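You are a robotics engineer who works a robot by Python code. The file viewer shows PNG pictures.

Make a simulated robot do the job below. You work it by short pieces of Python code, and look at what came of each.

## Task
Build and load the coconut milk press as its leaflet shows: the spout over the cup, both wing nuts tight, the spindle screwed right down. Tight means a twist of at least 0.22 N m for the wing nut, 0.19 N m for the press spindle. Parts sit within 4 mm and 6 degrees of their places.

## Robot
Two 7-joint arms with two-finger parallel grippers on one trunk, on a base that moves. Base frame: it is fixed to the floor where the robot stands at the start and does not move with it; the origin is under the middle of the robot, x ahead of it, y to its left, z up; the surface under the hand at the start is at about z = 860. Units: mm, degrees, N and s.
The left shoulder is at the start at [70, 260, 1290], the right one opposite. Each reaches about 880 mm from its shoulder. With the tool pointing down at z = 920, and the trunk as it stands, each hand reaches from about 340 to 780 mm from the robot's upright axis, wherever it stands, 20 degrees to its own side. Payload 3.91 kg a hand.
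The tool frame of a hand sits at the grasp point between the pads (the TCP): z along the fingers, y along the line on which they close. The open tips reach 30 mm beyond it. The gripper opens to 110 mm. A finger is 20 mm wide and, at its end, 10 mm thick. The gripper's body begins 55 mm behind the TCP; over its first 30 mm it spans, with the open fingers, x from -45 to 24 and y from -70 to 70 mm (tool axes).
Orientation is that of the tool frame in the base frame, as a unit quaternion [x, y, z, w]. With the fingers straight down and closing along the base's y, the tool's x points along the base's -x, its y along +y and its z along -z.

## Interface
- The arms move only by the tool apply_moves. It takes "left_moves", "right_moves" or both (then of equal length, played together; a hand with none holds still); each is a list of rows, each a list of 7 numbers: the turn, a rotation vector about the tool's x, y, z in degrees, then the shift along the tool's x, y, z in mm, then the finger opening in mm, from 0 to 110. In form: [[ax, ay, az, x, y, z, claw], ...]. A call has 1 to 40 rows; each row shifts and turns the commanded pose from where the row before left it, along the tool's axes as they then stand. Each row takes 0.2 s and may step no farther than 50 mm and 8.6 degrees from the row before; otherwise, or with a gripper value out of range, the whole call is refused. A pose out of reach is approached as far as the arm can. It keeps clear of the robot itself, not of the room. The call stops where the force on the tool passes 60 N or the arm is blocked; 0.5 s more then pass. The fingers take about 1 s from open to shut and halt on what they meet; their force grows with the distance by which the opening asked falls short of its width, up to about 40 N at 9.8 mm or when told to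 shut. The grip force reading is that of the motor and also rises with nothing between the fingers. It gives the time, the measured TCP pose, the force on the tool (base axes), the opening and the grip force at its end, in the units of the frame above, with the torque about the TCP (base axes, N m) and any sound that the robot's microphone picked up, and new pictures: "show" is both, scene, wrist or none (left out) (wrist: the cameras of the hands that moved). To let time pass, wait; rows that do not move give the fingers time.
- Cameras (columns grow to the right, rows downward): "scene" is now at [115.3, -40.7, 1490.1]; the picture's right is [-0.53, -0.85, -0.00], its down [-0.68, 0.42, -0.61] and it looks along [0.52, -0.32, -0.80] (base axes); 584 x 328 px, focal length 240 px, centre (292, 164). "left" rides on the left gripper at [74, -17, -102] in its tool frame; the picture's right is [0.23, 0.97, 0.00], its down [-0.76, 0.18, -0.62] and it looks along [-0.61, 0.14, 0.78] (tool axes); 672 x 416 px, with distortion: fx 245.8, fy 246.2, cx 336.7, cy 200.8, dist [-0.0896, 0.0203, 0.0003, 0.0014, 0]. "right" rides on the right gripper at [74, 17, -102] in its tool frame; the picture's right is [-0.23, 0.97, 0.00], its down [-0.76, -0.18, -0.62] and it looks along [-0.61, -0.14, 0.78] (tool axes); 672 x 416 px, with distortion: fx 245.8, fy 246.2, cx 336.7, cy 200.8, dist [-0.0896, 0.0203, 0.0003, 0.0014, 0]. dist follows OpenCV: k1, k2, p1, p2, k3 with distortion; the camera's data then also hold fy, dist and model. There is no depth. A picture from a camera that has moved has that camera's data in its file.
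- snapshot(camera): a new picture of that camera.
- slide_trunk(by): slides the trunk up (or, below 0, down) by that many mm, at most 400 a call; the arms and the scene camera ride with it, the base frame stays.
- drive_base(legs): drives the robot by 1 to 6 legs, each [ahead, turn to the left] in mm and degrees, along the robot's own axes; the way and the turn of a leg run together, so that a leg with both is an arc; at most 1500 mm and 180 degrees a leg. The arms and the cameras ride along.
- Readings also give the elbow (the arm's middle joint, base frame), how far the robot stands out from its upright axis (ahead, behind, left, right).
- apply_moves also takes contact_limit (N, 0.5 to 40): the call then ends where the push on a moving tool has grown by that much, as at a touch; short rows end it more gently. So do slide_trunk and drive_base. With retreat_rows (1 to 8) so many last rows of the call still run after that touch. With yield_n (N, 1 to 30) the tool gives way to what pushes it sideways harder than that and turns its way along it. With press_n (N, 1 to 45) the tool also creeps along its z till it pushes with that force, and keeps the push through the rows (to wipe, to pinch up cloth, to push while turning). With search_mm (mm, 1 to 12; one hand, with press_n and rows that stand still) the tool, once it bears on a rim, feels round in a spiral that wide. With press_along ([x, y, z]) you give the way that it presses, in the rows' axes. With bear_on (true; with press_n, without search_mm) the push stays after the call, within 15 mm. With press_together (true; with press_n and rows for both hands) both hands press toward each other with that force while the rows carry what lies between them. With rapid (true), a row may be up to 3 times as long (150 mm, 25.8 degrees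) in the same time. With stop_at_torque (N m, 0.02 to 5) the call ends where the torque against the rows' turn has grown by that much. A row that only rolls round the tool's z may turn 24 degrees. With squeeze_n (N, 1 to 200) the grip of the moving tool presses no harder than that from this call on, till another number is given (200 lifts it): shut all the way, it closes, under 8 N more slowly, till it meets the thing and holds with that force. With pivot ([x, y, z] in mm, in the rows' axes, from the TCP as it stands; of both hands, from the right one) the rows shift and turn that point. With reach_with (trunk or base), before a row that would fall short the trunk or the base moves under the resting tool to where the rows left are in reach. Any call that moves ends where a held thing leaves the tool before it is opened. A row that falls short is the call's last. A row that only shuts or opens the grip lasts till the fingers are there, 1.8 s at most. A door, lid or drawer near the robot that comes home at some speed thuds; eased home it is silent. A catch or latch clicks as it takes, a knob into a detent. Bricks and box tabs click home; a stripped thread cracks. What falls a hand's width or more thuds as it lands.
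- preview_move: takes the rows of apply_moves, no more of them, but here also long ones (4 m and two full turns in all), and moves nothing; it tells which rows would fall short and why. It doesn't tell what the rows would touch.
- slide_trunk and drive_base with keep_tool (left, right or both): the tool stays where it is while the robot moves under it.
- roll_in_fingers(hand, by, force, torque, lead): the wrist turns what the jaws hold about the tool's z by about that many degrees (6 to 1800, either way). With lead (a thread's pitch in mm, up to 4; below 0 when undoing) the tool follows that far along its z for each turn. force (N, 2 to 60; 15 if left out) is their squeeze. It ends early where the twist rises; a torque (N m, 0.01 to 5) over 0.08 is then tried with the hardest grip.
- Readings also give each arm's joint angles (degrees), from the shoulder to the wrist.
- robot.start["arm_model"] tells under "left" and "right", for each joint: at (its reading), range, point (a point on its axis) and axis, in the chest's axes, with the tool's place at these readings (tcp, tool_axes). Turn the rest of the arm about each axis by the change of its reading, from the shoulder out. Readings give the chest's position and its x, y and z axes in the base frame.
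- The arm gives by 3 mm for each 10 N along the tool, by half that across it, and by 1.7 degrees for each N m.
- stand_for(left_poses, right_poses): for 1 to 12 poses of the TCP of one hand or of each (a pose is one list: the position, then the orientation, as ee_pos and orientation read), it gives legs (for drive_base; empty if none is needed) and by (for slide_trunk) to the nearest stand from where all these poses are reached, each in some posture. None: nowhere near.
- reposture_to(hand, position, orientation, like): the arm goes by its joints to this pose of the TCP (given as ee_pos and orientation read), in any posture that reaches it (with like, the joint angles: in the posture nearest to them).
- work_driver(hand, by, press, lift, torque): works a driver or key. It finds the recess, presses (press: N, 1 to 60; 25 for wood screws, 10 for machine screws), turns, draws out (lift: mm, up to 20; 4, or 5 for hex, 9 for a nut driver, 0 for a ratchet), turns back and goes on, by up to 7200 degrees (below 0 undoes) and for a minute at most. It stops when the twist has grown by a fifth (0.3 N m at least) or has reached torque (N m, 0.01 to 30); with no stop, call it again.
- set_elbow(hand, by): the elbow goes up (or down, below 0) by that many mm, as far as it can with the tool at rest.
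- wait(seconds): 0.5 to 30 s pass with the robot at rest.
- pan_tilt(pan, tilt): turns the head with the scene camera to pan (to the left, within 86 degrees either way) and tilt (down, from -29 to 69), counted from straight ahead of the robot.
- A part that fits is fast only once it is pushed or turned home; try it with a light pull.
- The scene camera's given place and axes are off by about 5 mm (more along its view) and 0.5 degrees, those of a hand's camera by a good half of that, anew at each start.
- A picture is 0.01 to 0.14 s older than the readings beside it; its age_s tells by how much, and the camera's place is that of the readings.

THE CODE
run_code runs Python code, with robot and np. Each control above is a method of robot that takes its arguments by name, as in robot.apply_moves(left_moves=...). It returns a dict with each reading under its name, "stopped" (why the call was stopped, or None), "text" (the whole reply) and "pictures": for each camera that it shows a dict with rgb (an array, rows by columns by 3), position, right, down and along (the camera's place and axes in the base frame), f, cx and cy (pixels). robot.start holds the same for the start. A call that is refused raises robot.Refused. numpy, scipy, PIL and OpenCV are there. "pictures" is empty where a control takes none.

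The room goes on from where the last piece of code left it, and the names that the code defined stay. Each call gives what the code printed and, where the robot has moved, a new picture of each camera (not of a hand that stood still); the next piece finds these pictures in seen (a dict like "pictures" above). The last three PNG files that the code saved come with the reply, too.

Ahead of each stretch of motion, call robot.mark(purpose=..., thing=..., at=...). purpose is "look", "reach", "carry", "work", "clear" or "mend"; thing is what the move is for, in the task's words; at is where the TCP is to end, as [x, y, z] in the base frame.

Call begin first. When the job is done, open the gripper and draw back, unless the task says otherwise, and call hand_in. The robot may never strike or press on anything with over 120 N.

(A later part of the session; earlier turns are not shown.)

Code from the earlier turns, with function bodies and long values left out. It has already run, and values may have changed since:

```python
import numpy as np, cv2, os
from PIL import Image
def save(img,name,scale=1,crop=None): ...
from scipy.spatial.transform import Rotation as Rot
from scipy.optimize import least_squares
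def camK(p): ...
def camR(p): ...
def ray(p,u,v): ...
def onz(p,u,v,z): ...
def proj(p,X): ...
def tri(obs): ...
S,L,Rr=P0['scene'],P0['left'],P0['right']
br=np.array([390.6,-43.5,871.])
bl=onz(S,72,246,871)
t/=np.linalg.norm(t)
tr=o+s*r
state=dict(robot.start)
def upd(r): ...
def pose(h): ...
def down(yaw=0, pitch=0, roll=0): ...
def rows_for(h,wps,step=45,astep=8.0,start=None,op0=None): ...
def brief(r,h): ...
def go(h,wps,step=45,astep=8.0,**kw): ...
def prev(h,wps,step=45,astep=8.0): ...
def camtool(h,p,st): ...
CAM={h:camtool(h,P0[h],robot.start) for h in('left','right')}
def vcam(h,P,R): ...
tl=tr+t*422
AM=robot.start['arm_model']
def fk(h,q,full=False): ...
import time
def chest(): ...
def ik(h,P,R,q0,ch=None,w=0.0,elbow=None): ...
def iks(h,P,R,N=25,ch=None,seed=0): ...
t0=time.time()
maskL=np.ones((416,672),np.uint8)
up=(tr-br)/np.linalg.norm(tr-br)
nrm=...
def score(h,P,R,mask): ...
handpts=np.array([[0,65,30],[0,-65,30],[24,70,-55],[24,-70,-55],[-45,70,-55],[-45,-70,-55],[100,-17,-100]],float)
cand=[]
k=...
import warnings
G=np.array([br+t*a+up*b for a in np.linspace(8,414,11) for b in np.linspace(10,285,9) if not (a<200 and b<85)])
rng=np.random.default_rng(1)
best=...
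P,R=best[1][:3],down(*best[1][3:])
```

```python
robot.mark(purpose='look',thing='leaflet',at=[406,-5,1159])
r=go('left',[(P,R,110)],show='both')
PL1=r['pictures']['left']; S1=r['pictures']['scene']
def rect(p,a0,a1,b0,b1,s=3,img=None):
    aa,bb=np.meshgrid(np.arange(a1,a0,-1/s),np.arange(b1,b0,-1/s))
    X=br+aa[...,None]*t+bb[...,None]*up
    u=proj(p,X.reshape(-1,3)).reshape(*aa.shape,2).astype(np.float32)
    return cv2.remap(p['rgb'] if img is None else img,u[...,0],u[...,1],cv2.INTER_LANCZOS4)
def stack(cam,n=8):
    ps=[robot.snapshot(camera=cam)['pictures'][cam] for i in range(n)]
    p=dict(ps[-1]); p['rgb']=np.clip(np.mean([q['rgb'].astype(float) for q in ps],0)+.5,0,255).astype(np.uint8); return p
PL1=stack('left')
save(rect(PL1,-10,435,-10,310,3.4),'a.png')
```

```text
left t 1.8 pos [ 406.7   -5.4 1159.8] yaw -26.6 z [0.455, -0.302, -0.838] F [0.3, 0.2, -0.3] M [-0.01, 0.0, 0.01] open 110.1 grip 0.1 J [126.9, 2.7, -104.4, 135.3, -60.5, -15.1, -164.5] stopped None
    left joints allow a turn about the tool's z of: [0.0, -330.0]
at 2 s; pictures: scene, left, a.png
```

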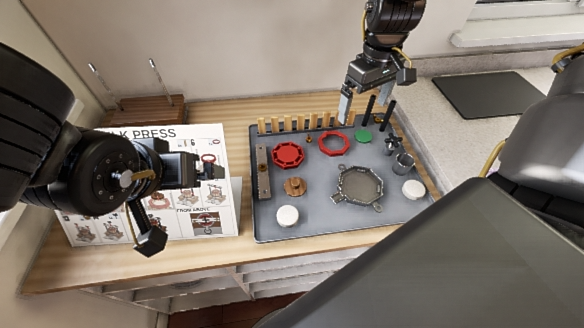

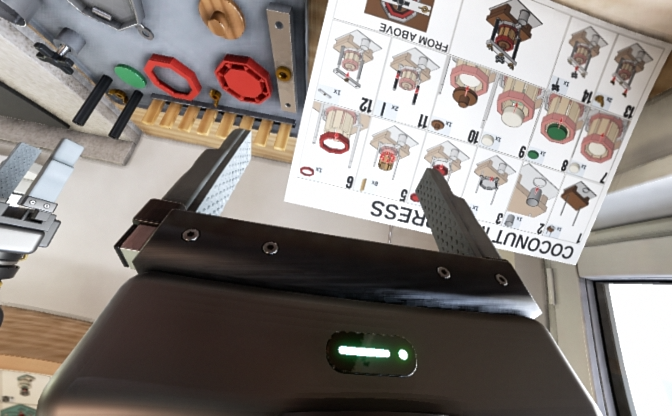

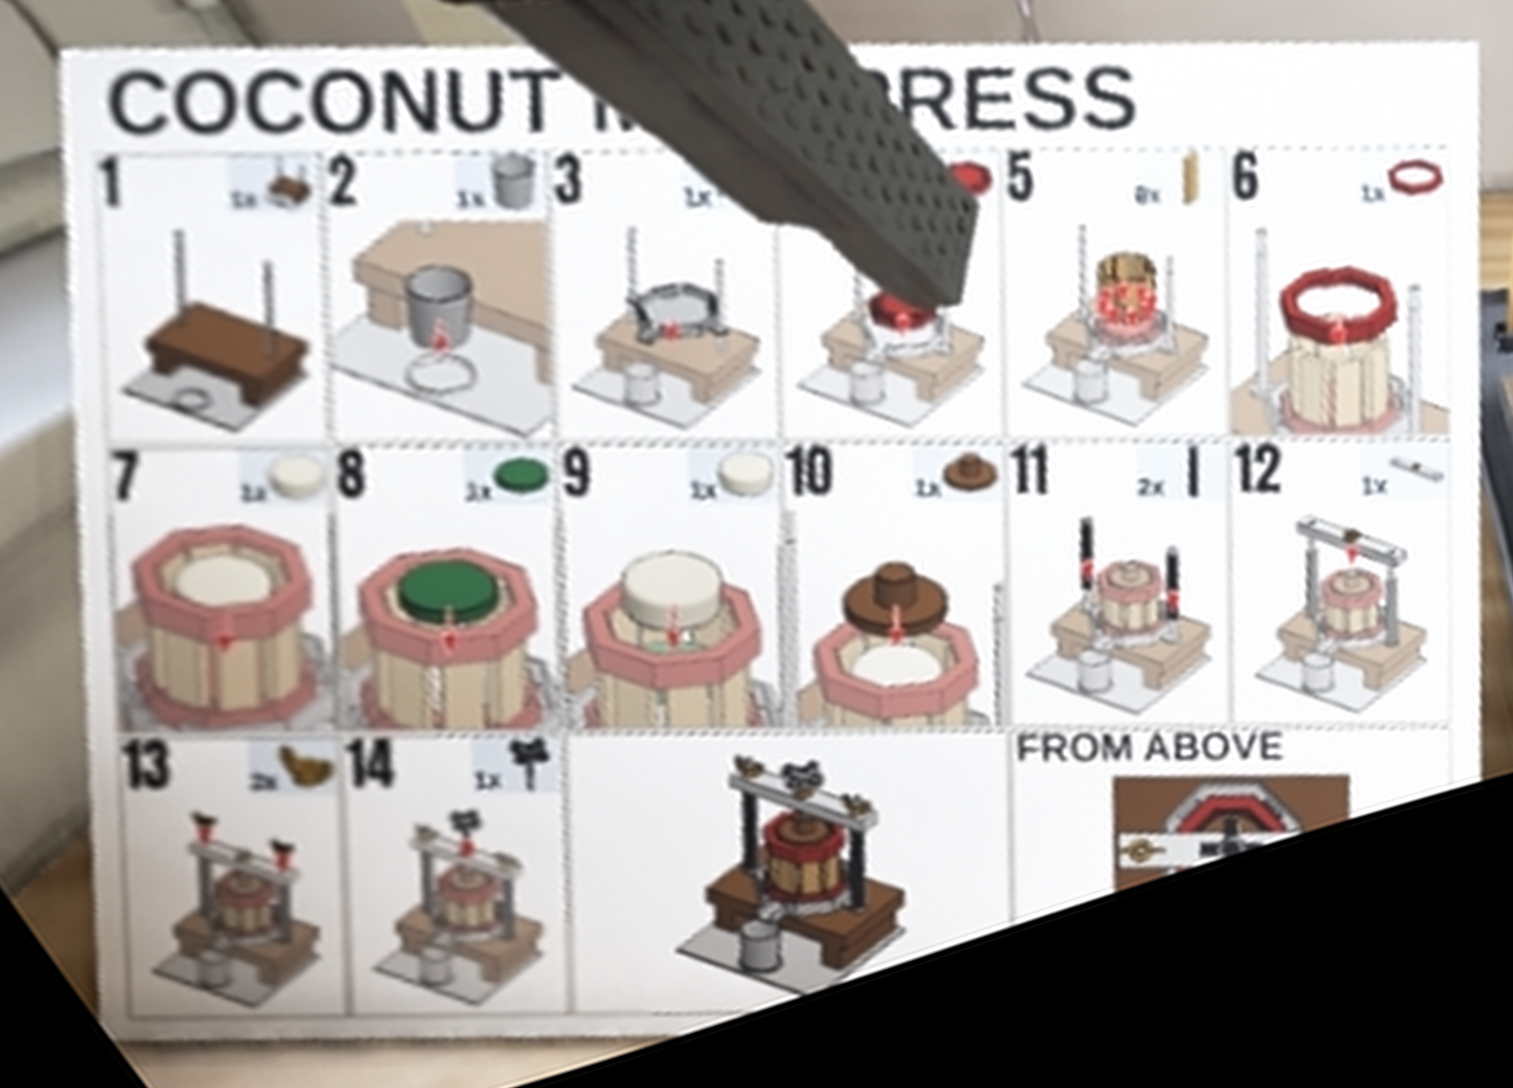

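```python
S1=stack('scene',10); R1=stack('right',10)
def zoom(p,crop,s,name,grid=10,gamma=1.0,pts=None,lines=None):
    x0,y0,x1,y1=[int(round(c)) for c in crop]; img=p['rgb']
    x0=max(x0,0);y0=max(y0,0);x1=min(x1,img.shape[1]);y1=min(y1,img.shape[0])
    sub=(255*(img[y0:y1,x0:x1]/255.)**gamma).astype(np.uint8)
    im=cv2.resize(sub,None,fx=s,fy=s,interpolation=cv2.INTER_CUBIC)
    f=lambda u,v:(int(round(((u-x0+.5)*s-.5)*16)),int(round(((v-y0+.5)*s-.5)*16)))
    if grid:
        for u in range((x0//grid+1)*grid,x1,grid):
            X=f(u,0)[0]//16; cv2.line(im,(X,0),(X,8),(255,255,0),1); cv2.putText(im,str(u),(X-12,20),0,.38,(255,0,255),1)
        for v in range((y0//grid+1)*grid,y1,grid):
            Y=f(0,v)[1]//16; cv2.line(im,(0,Y),(8,Y),(255,255,0),1); cv2.putText(im,str(v),(10,Y+4),0,.38,(255,0,255),1)
    if pts is not None:
        for u,v in proj(p,pts): cv2.circle(im,f(u,v),32,(0,255,0),-1,cv2.LINE_AA,4)
    if lines is not None:
        for l in lines:
            uv=proj(p,l); cv2.polylines(im,[np.array([f(u,v) for u,v in uv],np.int32)],False,(0,255,255),1,cv2.LINE_AA,4)
    if name: Image.fromarray(im).save(name)
    return im
zoom(S1,(70,45,210,135),9,'a.png')
zoom(R1,(520,205,672,375),7,'b.png')
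zoom(PL1,(0,0,330,170),4.5,'c.png')
```

```text
at 2 s; pictures: a.png, b.png, c.png
```

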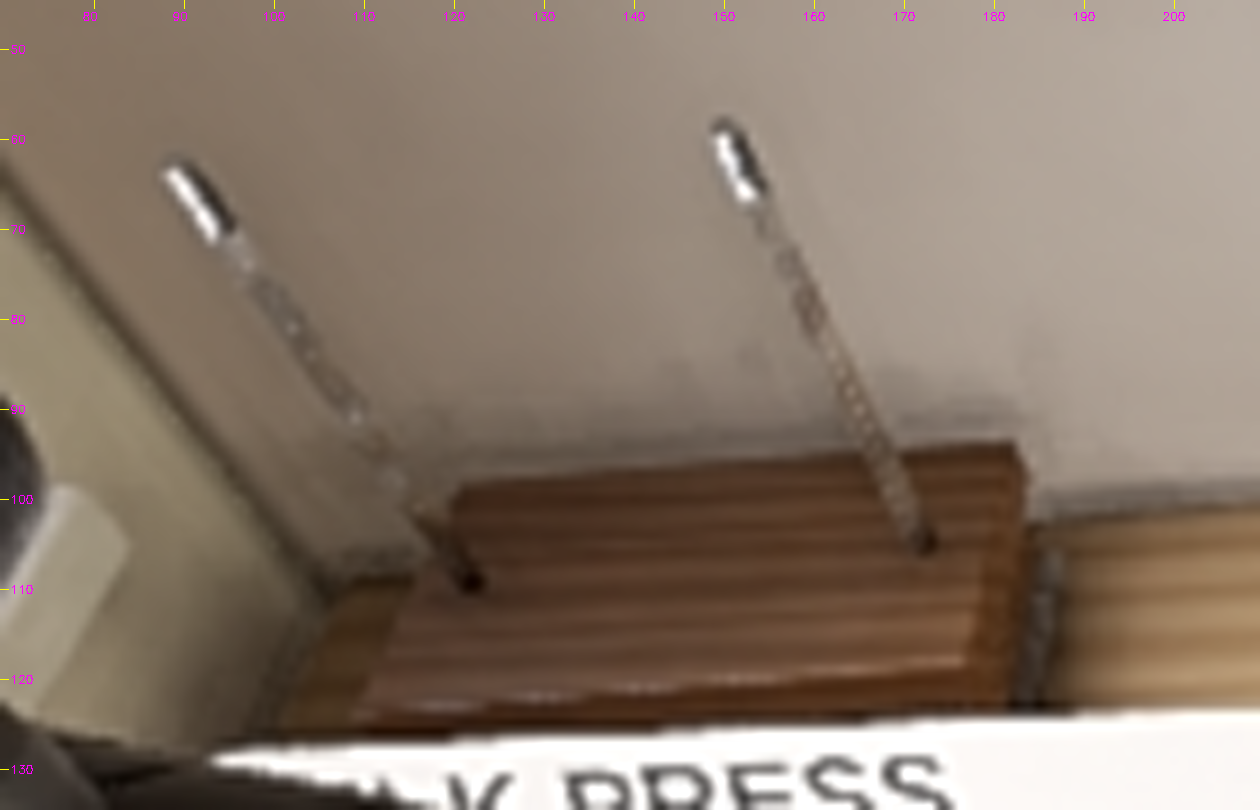

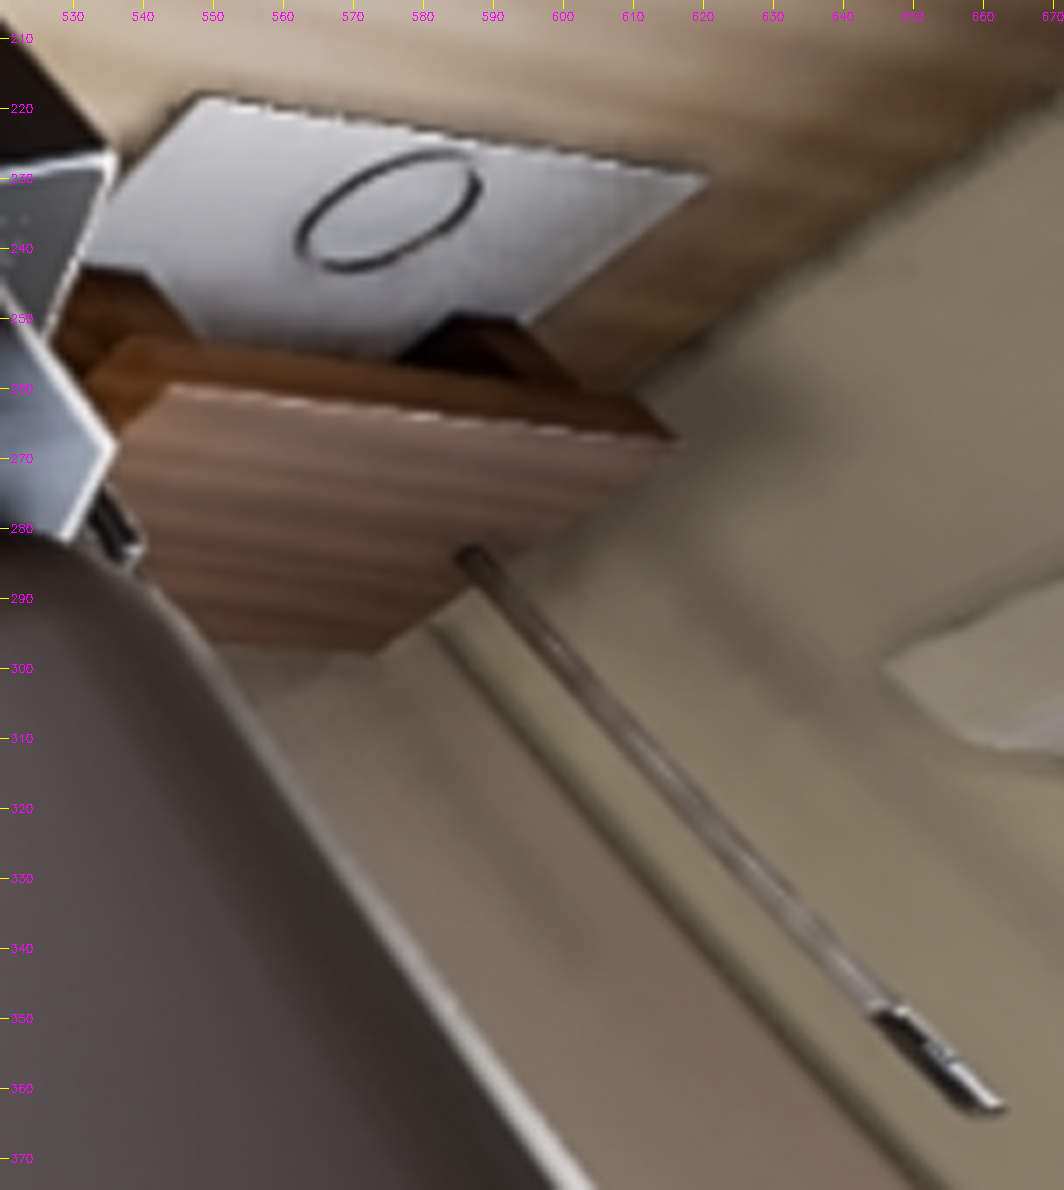

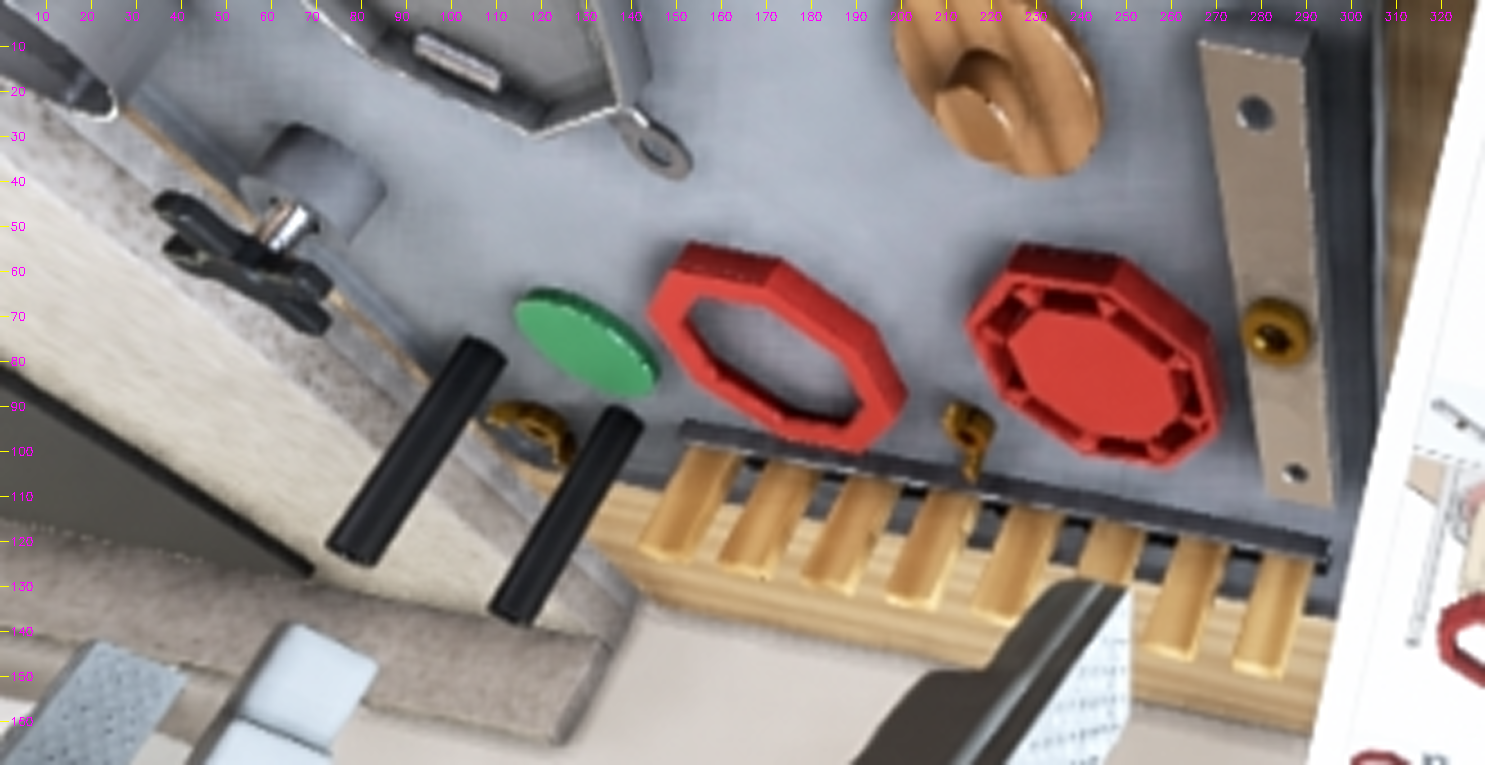

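```python
for nme,o in dict(lrodtop=[(S1,89,63.3),(R1,660.3,362.8)],lrodbot=[(S1,122,109.3),(R1,587,284)],tfr=[(S1,177.3,118.2),(R1,543.7,259.7)],tfl=[(S1,109,124.5),(R1,616.5,267.3)],tbl=[(S1,120,99),(R1,573.5,298)]).items(): print(nme,tri(o))
zoom(S1,(240,85,440,245),7,'a.png')
zoom(R1,(150,0,370,230),6,'b.png')
zoom(R1,(340,0,560,230),6,'c.png')
```

```text
lrodtop (array([1011.9,  121.3, 1095.7]), [array([0.3, 1.3]), array([0.7, 2.1])])
lrodbot (array([1012.6,  121.2,  918.1]), [array([0.4, 1.3]), array([0.3, 1.8])])
tfr (array([865.6, -34.8, 916.1]), [array([0.3, 0.9]), array([0.2, 1.4])])
tfl (array([958.4, 173.1, 913.4]), [array([0.5, 1.3]), array([0.4, 1.9])])
tbl (array([1090.9,  119.6,  913. ]), [array([0.3, 0.9]), array([0.2, 1.2])])
at 2 s; pictures: a.png, b.png, c.png
```

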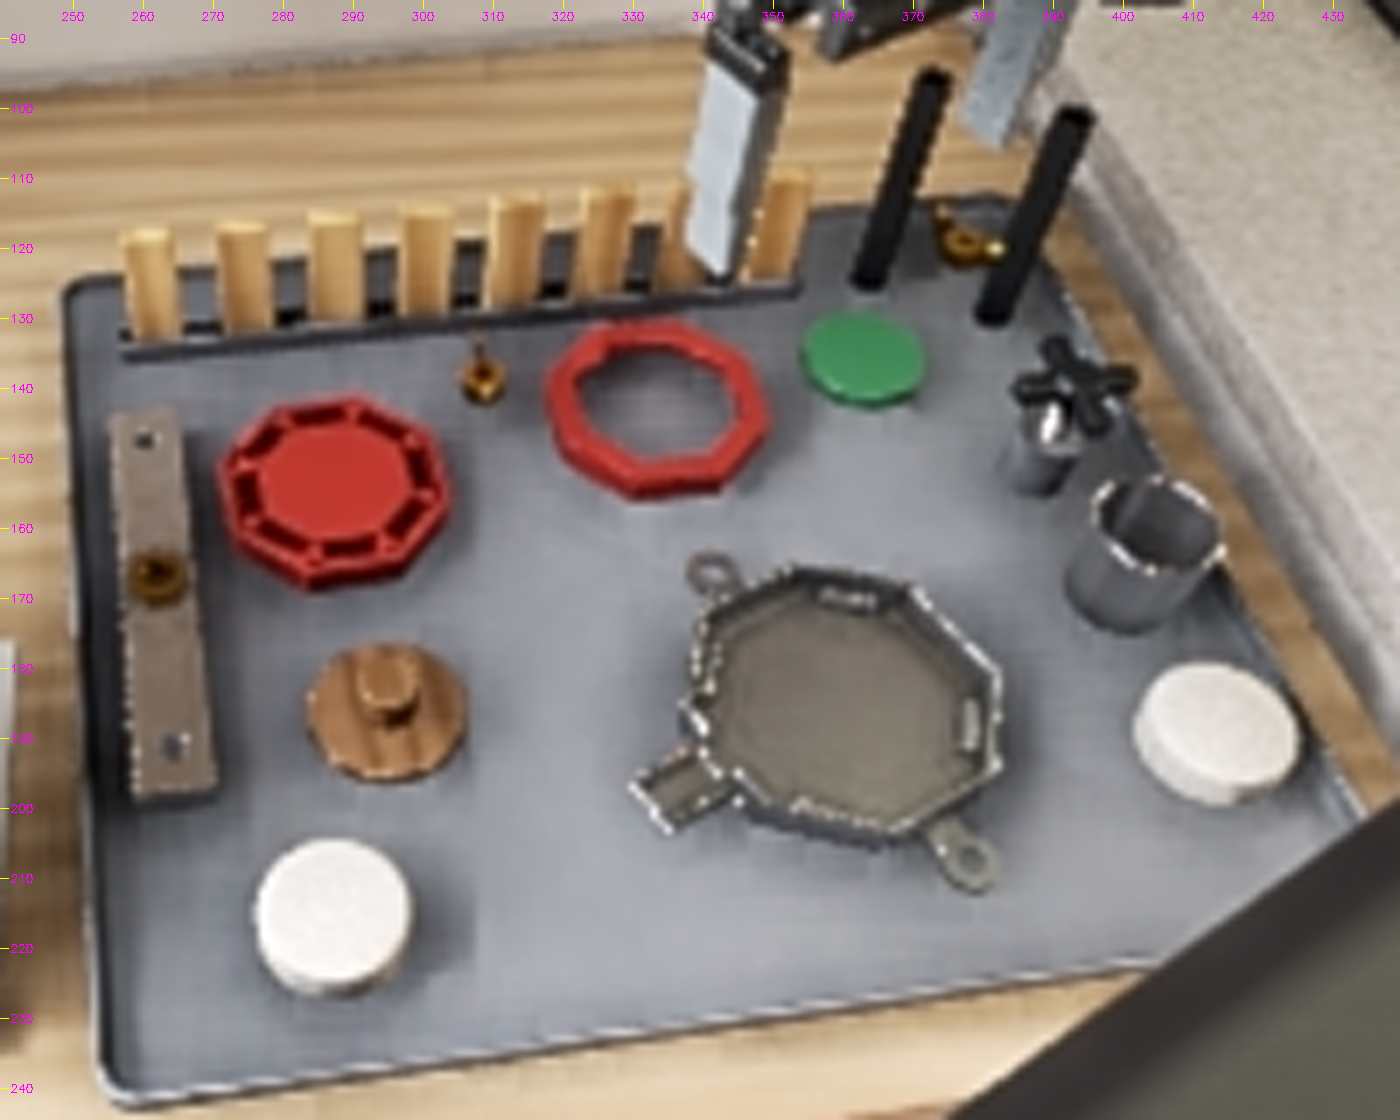

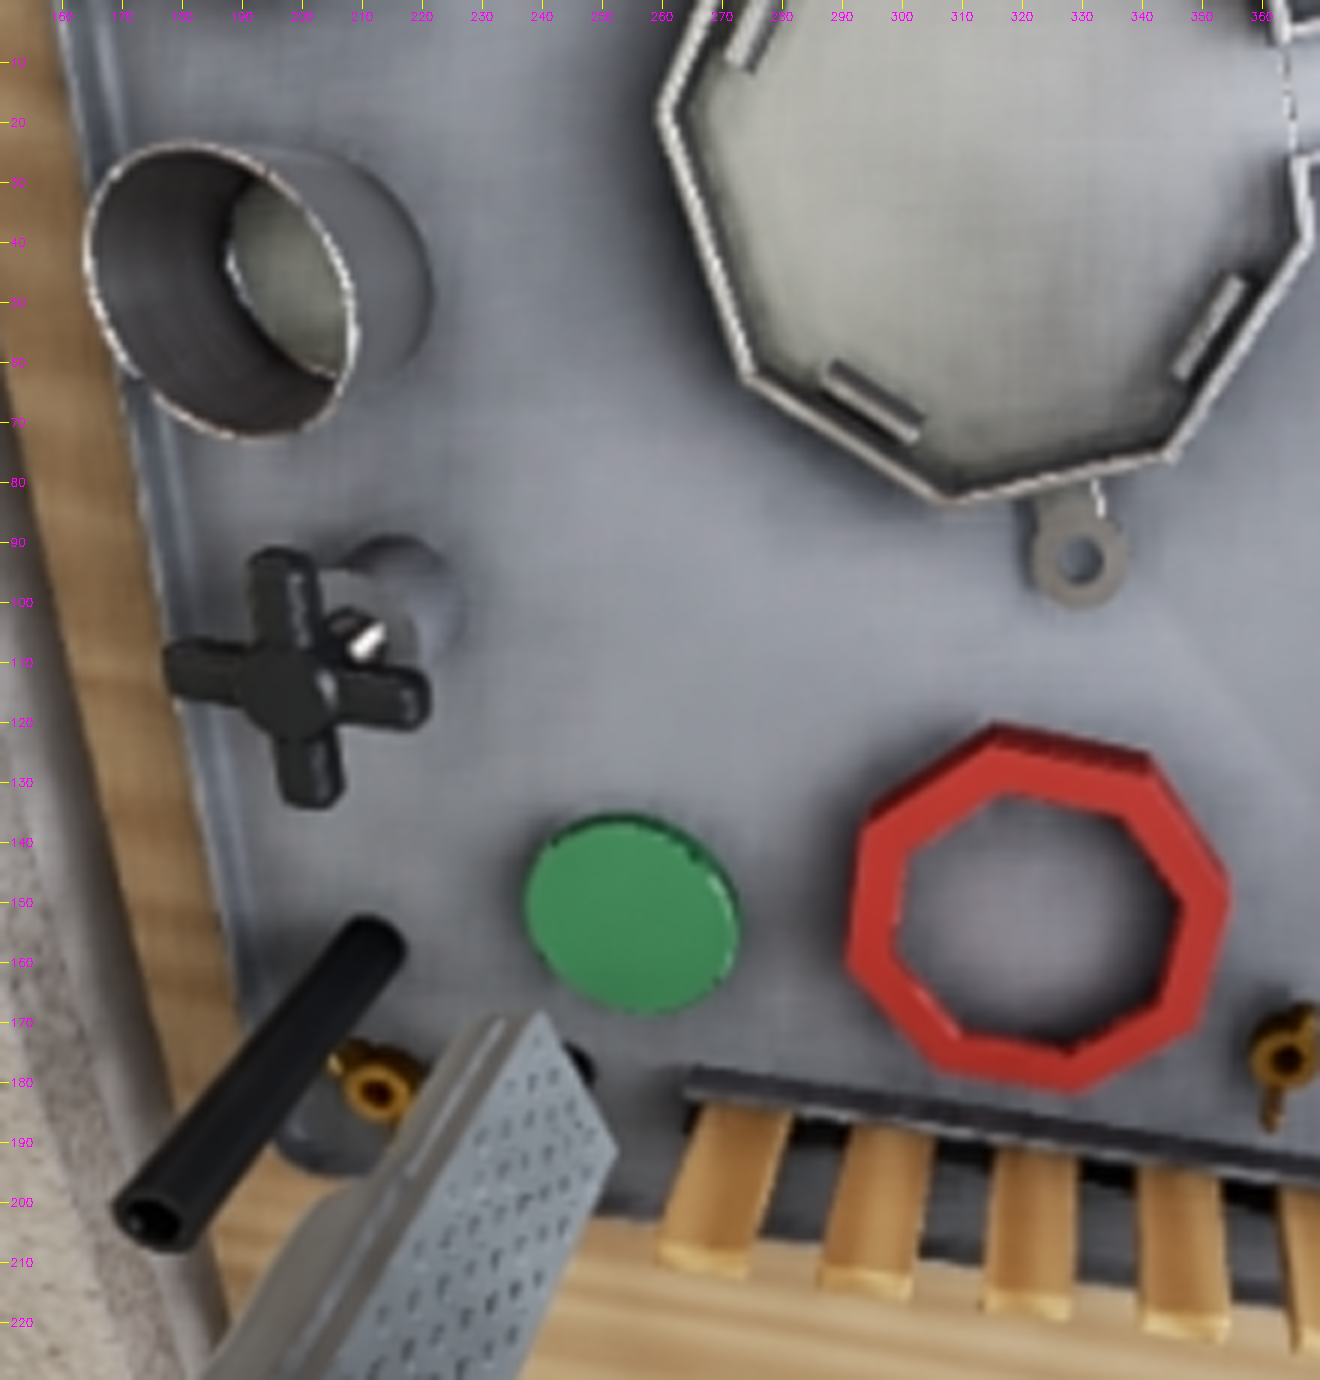

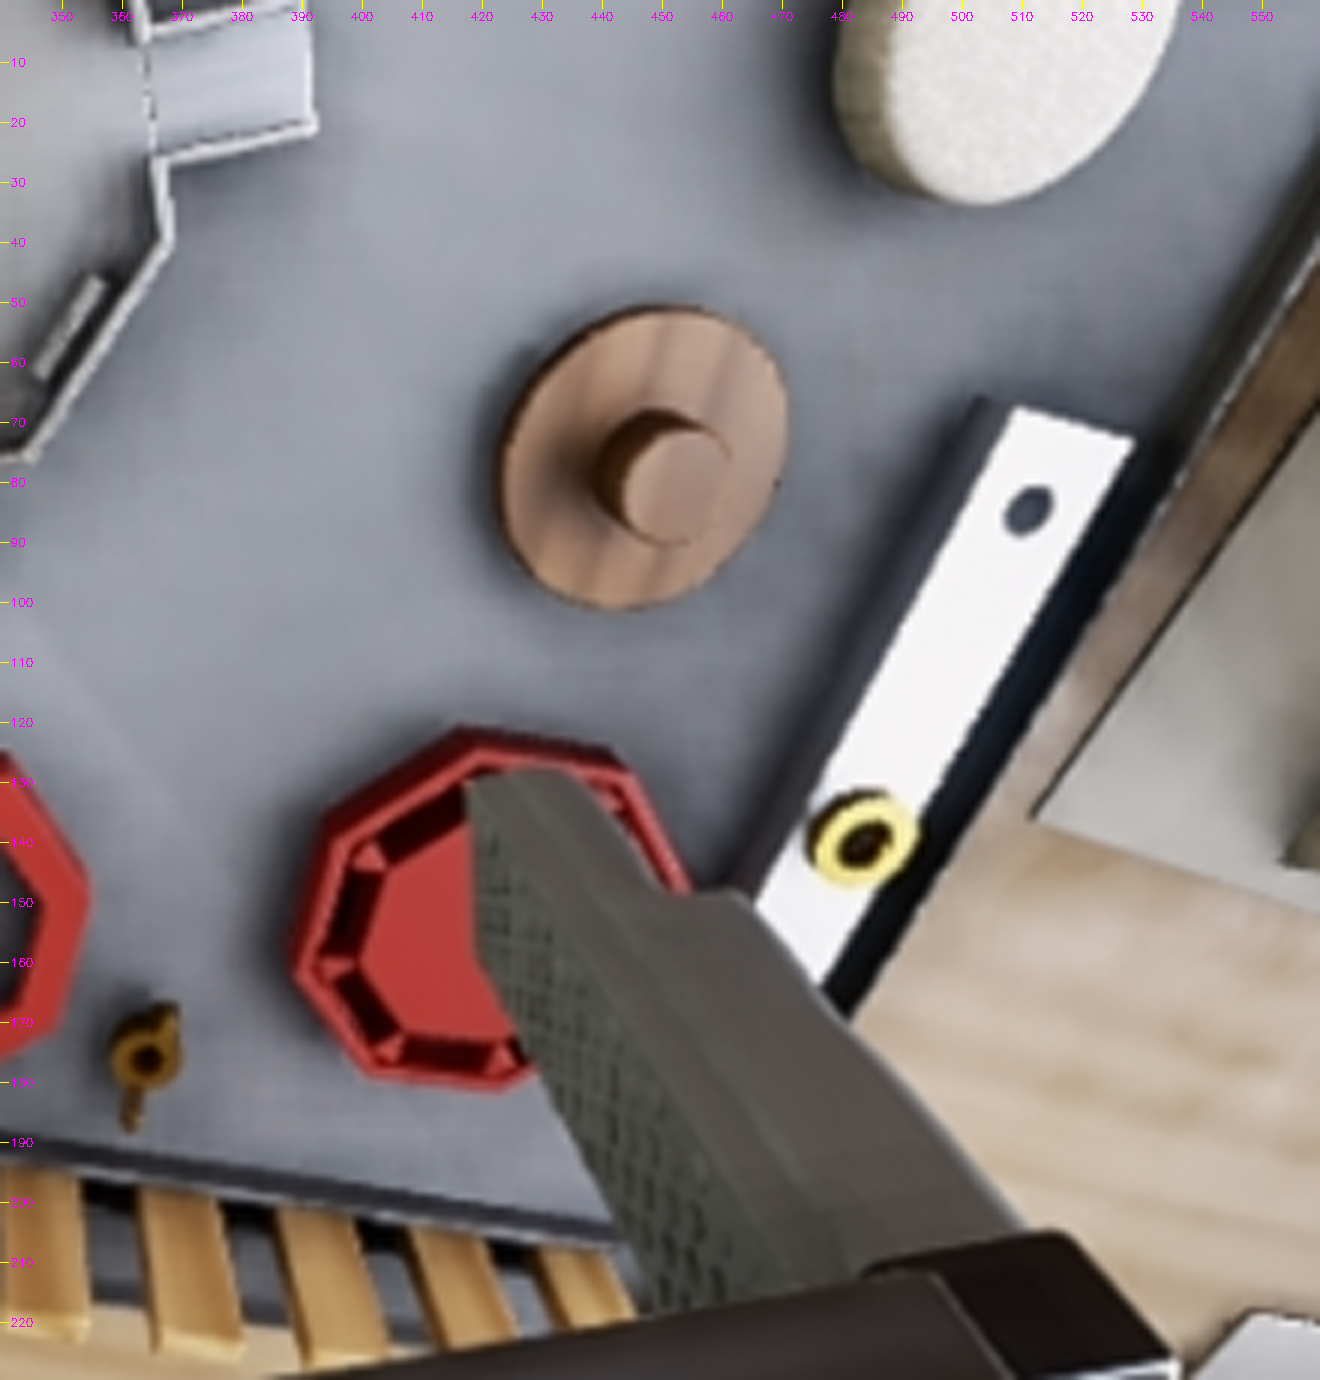

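```python
VIEWS={'S1':('scene',S1),'R1':('right',R1),'L0':('left',L),'L1':('left',PL1)}
OBS={
'lrodtop':[('S1',89,63.3),('R1',660.3,362.8)],'lrodbot':[('S1',122,109.3),('R1',587,284)],'tfr':[('S1',177.3,118.2),('R1',543.7,259.7)],'tfl':[('S1',109,124.5),('R1',616.5,267.3)],'tbl':[('S1',120,99),('R1',573.5,298)],
'barh1':[('S1',264.5,191.2),('R1',511.2,84.7),('L1',278.7,24.8)],'barh2':[('S1',260.3,147.5),('L1',287.7,104.7)],
'barc1':[('R1',509,67.5),('L1',266.7,9.3),('S1',270.3,196.8)],'barc2':[('R1',528.7,73),('L1',289.5,13.2),('S1',258.5,198)],
'barnut':[('S1',262,166),('R1',484,140),('L1',283.3,75.3)],
'lug1':[('S1',341.3,166.5),('R1',329.6,93),('L1',145.7,33),('L0',62.7,93.7)],
'knob':[('S1',295,181.7),('R1',452.5,80.5),('L1',216.5,28),('L0',158,127)],
'green':[('S1',363,135.3),('R1',255,152.5),('L1',130,76.3)],
'wn1':[('S1',308.5,138.7),('R1',364,176),('L1',215,95),('L0',107.5,176)],
'wn2':[('S1',377.2,119.2),('R1',212.5,182),('L1',118.5,94.5)],
'sl1top':[('S1',393.3,101.3),('R1',175,203),('L1',78,122.5)],
'sl2top':[('S1',373,95.5),('L1',113,135.7)],
'spin':[('S1',393.5,139),('R1',198,115.5),('L1',53,60)],
'ringa':[('R1',315.5,124.5),('L1',151.5,59),('L0',33,119.5)],'ringb':[('R1',341,129),('L1',169.5,64),('L0',47,114.5)],'ringh':[('R1',293.5,138),('L1',144,69)],
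'white1':[('S1',287.3,214.5),('L0',202.5,86.3)],
'panv1':[('R1',344.8,75.8),('L1',136.5,23.5),('L0',64.7,85.7)],'panv2':[('R1',307.5,83),('L1',118,29),('L0',25.5,77)],
'spoutc':[('R1',392.2,20.8),('L0',111.5,58.7),('S1',329.8,196.8)],
'cuptop':[('S1',405,159.5),('R1',186.3,48)],
}
del OBS['ringa'][2],OBS['ringb'][2]
CAL={c:np.zeros(6) for c in('scene','left','right')}
def cal(cam,p,x=None):
    x=CAL[cam] if x is None else x
    Rc=camR(p); M=Rc@Rot.from_rotvec(x[3:],degrees=True).as_matrix()
    q=dict(p); q.update(position=np.array(p['position'])+Rc@x[:3],right=M[:,0],down=M[:,1],along=M[:,2]); return q
def bundle(OBS,verbose=True):
    names=list(OBS); cams=['scene','left','right']
    X0=[tri([(cal(*VIEWS[v]),a,b) for v,a,b in OBS[k]])[0] for k in names]
    sig=np.r_[[4,4,6,.4,.4,.4],[2.2,2.2,3.3,.25,.25,.25],[2.2,2.2,3.3,.25,.25,.25]]
    def f(x):
        C={v:cal(c,p,x[6*cams.index(c):6*cams.index(c)+6]) for v,(c,p) in VIEWS.items()}
        r=[x[:18]/sig]
        for i,k in enumerate(names):
            for v,a,b in OBS[k]: r.append((proj(C[v],x[18+3*i:21+3*i])[0]-[a,b])/0.4)
        return np.concatenate(r)
    s=least_squares(f,np.r_[np.concatenate([CAL[c] for c in cams]),np.concatenate(X0)],loss='soft_l1',f_scale=2)
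    for i,c in enumerate(cams): CAL[c]=s.x[6*i:6*i+6]; print(c,np.round(CAL[c],2).tolist())
    out={k:s.x[18+3*i:21+3*i] for i,k in enumerate(names)}
    if verbose:
        for k in names: print(k,out[k],[np.round(proj(cal(*VIEWS[v]),out[k])[0]-[a,b],1).tolist() for v,a,b in OBS[k]])
    return out
X=bundle(OBS)
```

```text
scene [1.17, -0.49, -1.44, -0.06, 0.26, -0.25]
left [-1.39, -1.38, -8.05, 0.07, 0.07, 0.23]
right [0.42, 1.43, -2.52, -0.11, -0.08, 0.1]
lrodtop [1006.2  117.4 1097.8] [[0.0, -0.1], [0.0, -0.0]]
lrodbot [1006.7  117.   921.1] [[0.0, 0.2], [-0.0, 0.2]]
tfr [860.1 -38.3 920.2] [[-0.0, -0.0], [0.0, -0.0]]
tfl [953.1 168.7 916.3] [[0.0, 0.2], [-0.0, 0.1]]
tbl [1083.4  114.6  917. ] [[-0.0, -0.3], [0.0, -0.2]]
barh1 [ 466.8 -167.5  876.9] [[-0.3, -0.0], [-0.1, -0.3], [0.0, 0.2]]
barh2 [ 625.  -236.1  876.5] [[0.1, 0.1], [0.0, 0.1]]
barc1 [ 442.7 -173.8  875.9] [[0.0, 0.1], [-0.1, -0.2], [-0.3, -0.3]]
barc2 [ 455.5 -143.7  876.1] [[0.0, -0.1], [0.2, 0.1], [0.3, -0.1]]
barnut [ 546.6 -201.5  884.3] [[-0.2, 0.4], [0.0, 0.2], [-0.2, -0.1]]
lug1 [ 428.2 -430.3  860.4] [[-0.0, -0.3], [-0.0, 0.1], [-0.3, -0.3], [0.1, 0.3]]
knob [ 441.  -258.7  889.2] [[0.1, -0.1], [-0.0, 0.1], [-0.5, -0.4], [0.3, 0.6]]
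green [ 493.  -580.6  864.4] [[-0.2, 0.5], [-0.0, 0.2], [-0.1, 0.0]]
wn1 [ 582.9 -404.1  865.7] [[-0.2, -0.1], [-0.1, -0.3], [0.1, 0.5], [0.0, -0.1]]
wn2 [ 528.2 -685.3  867.4] [[0.3, -0.1], [0.0, -0.3], [0.2, 0.3]]
sl1top [ 487.2 -670.1  985.2] [[-0.1, -0.1], [0.1, 0.2], [-0.1, -0.3]]
sl2top [ 542.3 -632.8  985.3] [[0.3, 0.4], [0.1, 0.3]]
spin [ 395.2 -604.4  925. ] [[-0.1, -0.4], [-0.2, -0.7], [0.3, 0.3]]
ringa [ 467.8 -462.8  870.3] [[0.1, 0.2], [-0.1, -0.2]]
ringb [ 482.6 -424.7  876. ] [[0.1, 0.5], [-0.2, -0.5]]
ringh [ 480.4 -503.5  873.3] [[0.1, 0.3], [-0.2, -0.3]]
white1 [ 366.3 -186.7  875.8] [[0.1, 0.5], [-0.1, 0.2]]
panv1 [ 405.3 -402.5  879.1] [[-0.0, -0.3], [1.0, -0.1], [-0.5, 0.0]]
panv2 [ 403.7 -455.7  877.4] [[0.2, 0.3], [0.1, 0.3], [0.1, -1.0]]
spoutc [ 355.8 -328.4  862.8] [[-0.0, -0.1], [0.1, 0.1], [0.2, -0.2]]
cuptop [ 319.6 -581.3  913.1] [[-0.0, 0.0], [-0.0, -0.0]]
at 2 s; pictures: none, as the robot has not moved
```

```python
Sc,Rc_,L0c,L1c=cal('scene',S1),cal('right',R1),cal('left',L),cal('left',PL1)
Z0=852
b1=onz(Sc,190,101.5,Z0); b2=onz(Sc,335,89.5,Z0); c0=onz(Sc,106,110,Z0); f1=onz(Sc,20,292,Z0); f2=onz(Sc,370,245,Z0)
print(b1,b2,c0,f1,f2,np.degrees(np.arctan2(*(b1-b2)[:2])),np.degrees(np.arctan2(*(f1-f2)[:2])))
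rr=onz(Sc,172.3,104.7,920); print('right rod',rr,np.linalg.norm(rr-X['lrodbot']),np.degrees(np.arctan2(*(X['lrodbot']-rr)[:2])))
C0=(rr+X['lrodbot'])/2; a=np.radians(-23.5); N=np.array([np.cos(a),np.sin(a),0]); T=np.array([-np.sin(a),np.cos(a),0])
for nme,p in dict(C=C0,b1=b1,b2=b2,corner=c0,f1=f1,f2=f2,tbl=X['tbl'],tfl=X['tfl'],tfr=X['tfr'],ring=onz(Rc_,575,234.7,Z0+4),br=br,bl=bl,tr=tr,lw=onz(Rc_,670,218,Z0),lw2=onz(Rc_,610,260,Z0)).items(): print(nme,'t %.0f n %.0f z %.0f'%(p@T,p@N,p[2]))
def box(x0,x1,y0,y1,z0,z1):
    c=np.array([[x,y,z] for z in(z0,z1) for x,y in((x0,y0),(x1,y0),(x1,y1),(x0,y1))],float)
    return [c[[0,1,2,3,0]],c[[4,5,6,7,4]]]+[c[[i,i+4]] for i in range(4)]
def toW(h,ls,PR=None):
    P,R=pose(h) if PR is None else PR; return [R.apply(l)+P for l in ls]
ls=box(-45,24,-70,70,-85,-55)+box(-10,10,55,65,-55,30)+box(-10,10,-65,-55,-55,30)
zoom(Sc,(320,0,440,130),9,'a.png',gamma=.6,lines=toW('right',ls))
zoom(cal('scene',S),(90,90,250,270),7,'b.png',gamma=.6,lines=toW('left',ls,(np.array(robot.start['left_ee_pos']),Rot.from_quat(robot.start['left_orientation']))))
zoom(L1c,(0,120,110,330),6,'c.png',gamma=.6,lines=toW('right',ls))
```

```text
[1023.4 -111.2  852. ] [ 775.8 -676.6  852. ] [1145.   191.1  852. ] [538.3 447.6 852. ] [ 186.6 -335.1  852. ] 23.652911977091065 24.193779694017493
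right rod [942.2 -43.1 920. ] 172.59733204652 21.951364170567018
C t 422 n 879 z 921
b1 t 306 n 983 z 852
b2 t -311 n 981 z 852
corner t 632 n 974 z 852
f1 t 625 n 315 z 852
f2 t -233 n 305 z 852
tbl t 537 n 948 z 917
tfl t 535 n 807 z 916
tfr t 308 n 804 z 920
ring t 426 n 771 z 856
br t 116 n 376 z 871
bl t 538 n 408 z 871
tr t 104 n 530 z 1126
lw t 627 n 682 z 852
lw2 t 630 n 847 z 852
at 2 s; pictures: a.png, b.png, c.png
```

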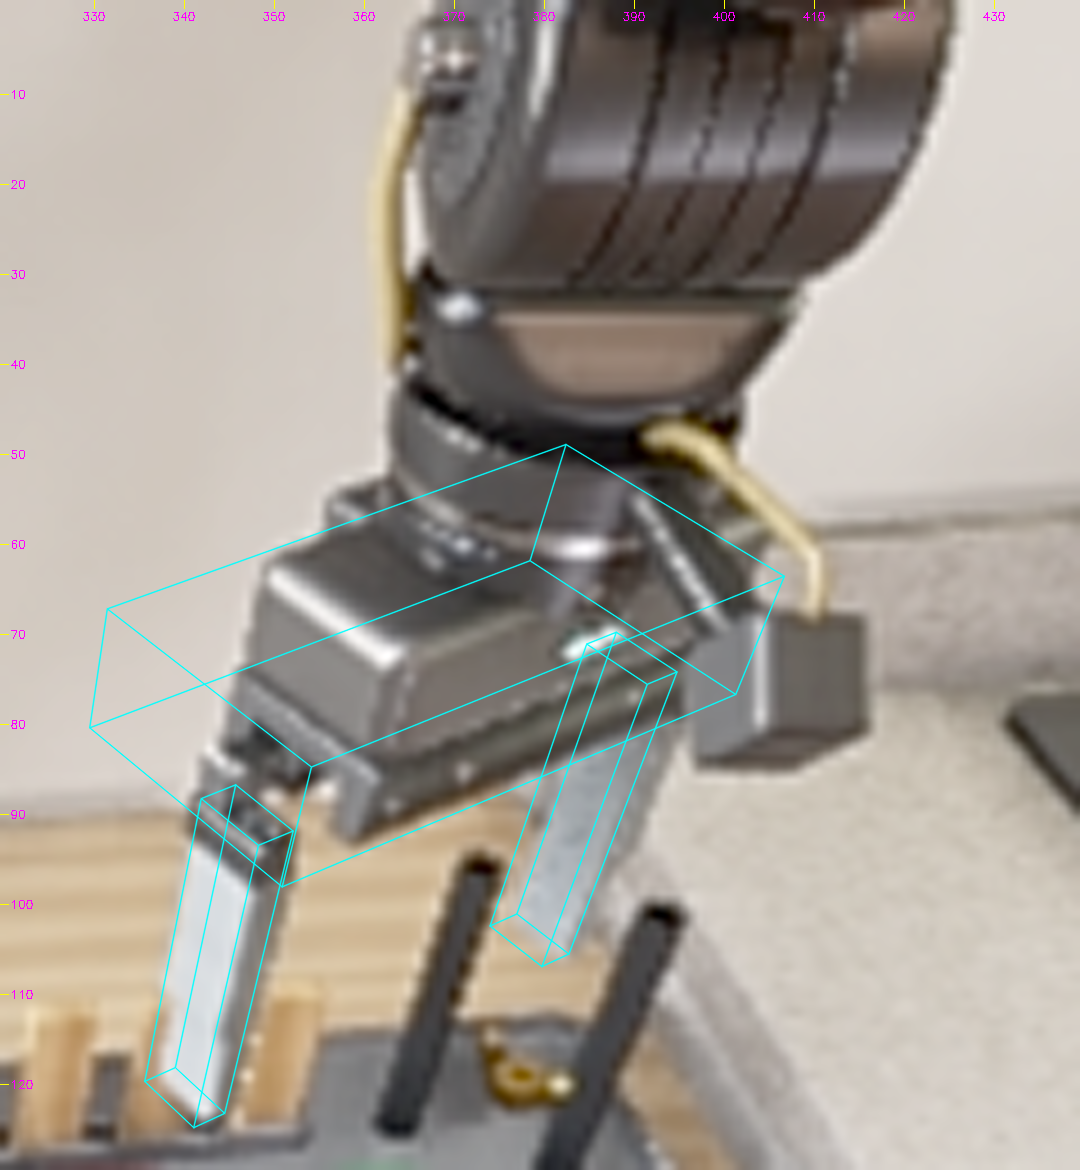

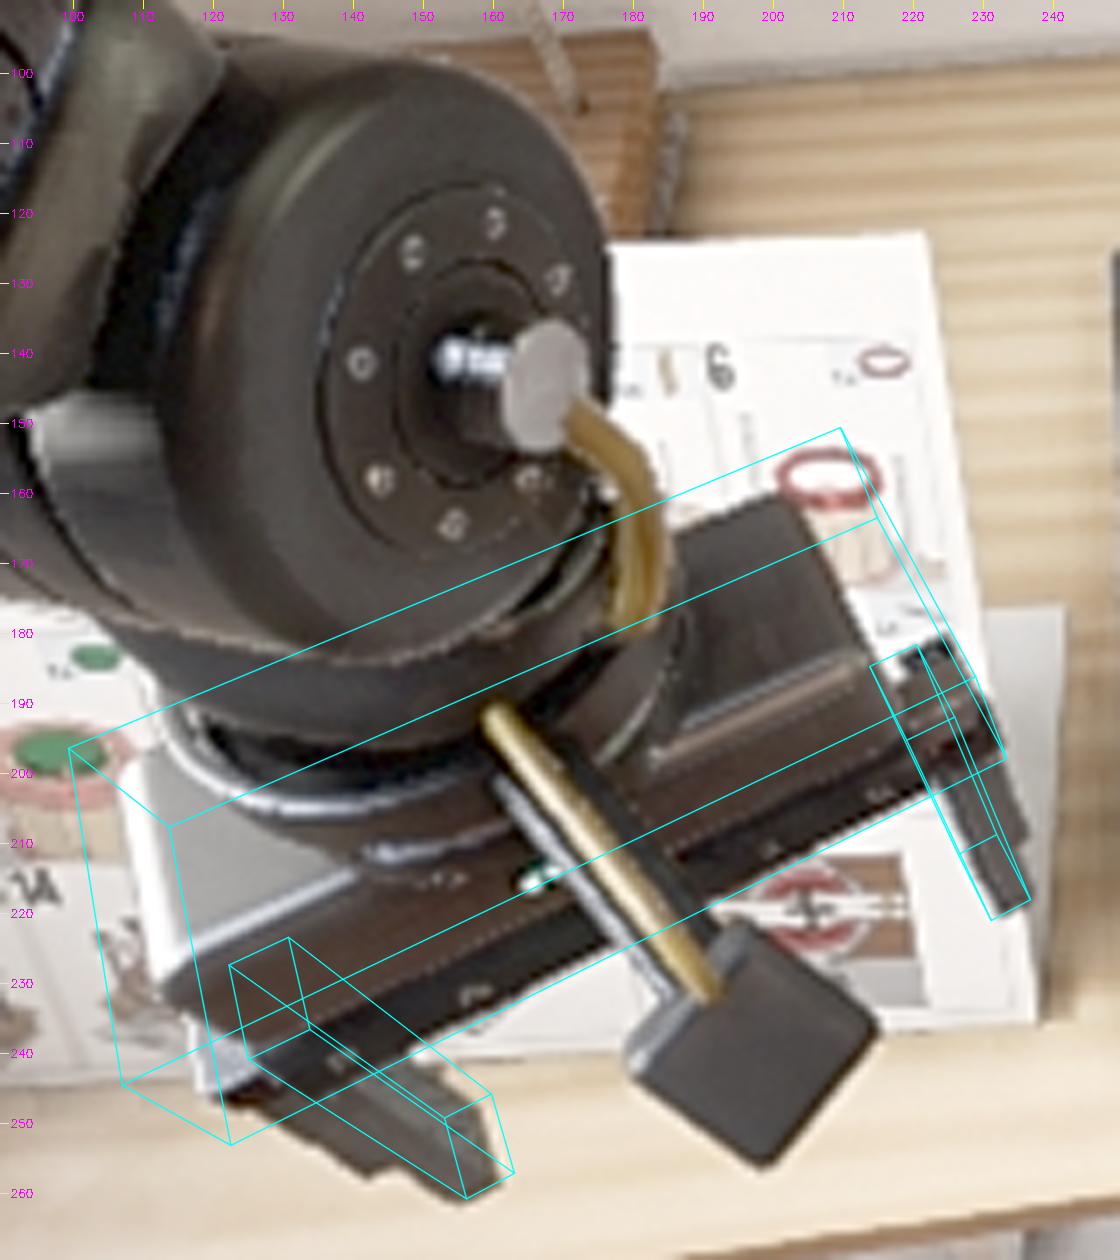

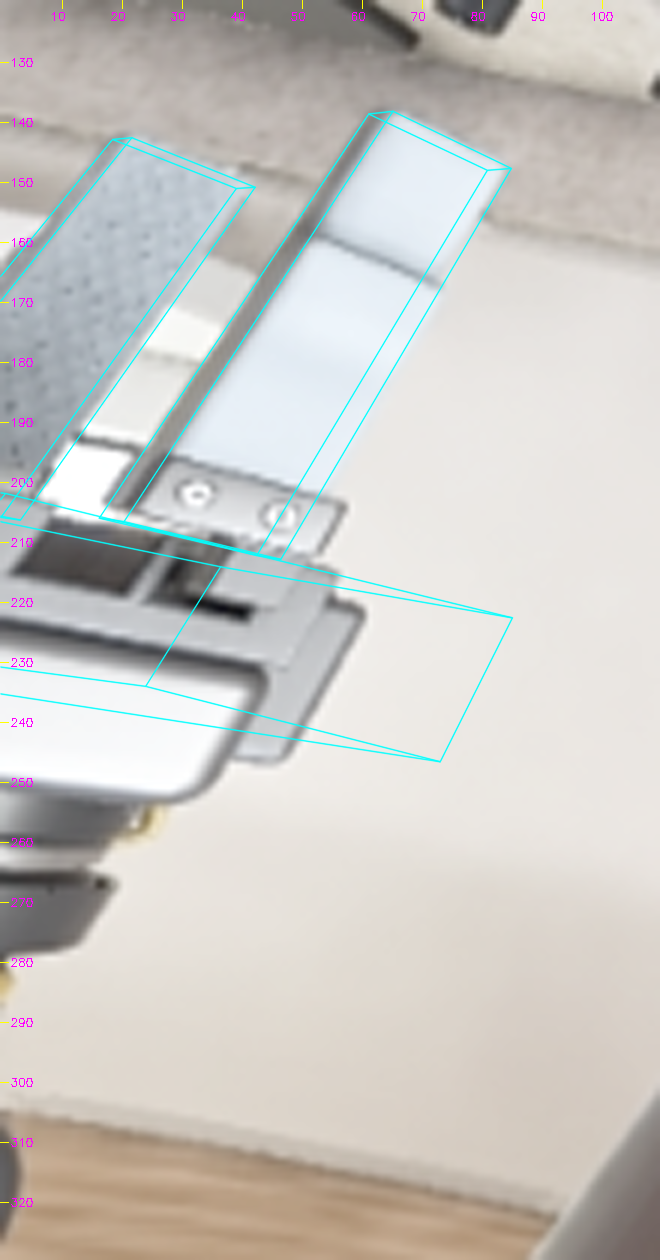

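```python
def cambox(h,a=15,b=15,z0=-28,z1=0):
    c,M=CAM[h]; return [l@M.T+c for l in box(-a,a,-b,b,z0,z1)]
im1=zoom(Sc,(380,35,430,95),12,None,gamma=.6,lines=toW('right',cambox('right')))
im2=zoom(cal('scene',S),(165,205,225,265),12,None,gamma=.6,lines=toW('left',cambox('left'),(np.array(robot.start['left_ee_pos']),Rot.from_quat(robot.start['left_orientation']))))
Image.fromarray(np.hstack([im1,im2])).save('a.png')
zoom(Rc_,(250,165,460,235),7,'b.png',gamma=.8)
zoom(L1c,(130,45,310,160),8,'c.png',gamma=1.0)
for uv in [(297,2),(320,20),(352,28),(390,21),(414,2)]: print(onz(L0c,*uv,250),np.linalg.norm(onz(L0c,*uv,250)[:2]),np.linalg.norm(onz(L0c,*uv,100)[:2]))
```

```text
[ 232.  -145.4  250. ] 273.83460997937794 284.20663398973977
[266.  -61.1 250. ] 272.9204199110168 278.69275624312615
[264.4  51.3 250. ] 269.3571746170609 275.09811792567996
[213.3 172.  250. ] 274.0174339525636 289.23441373754844
[142.1 231.  250. ] 271.18454106385894 296.0607049543479
at 2 s; pictures: a.png, b.png, c.png
```

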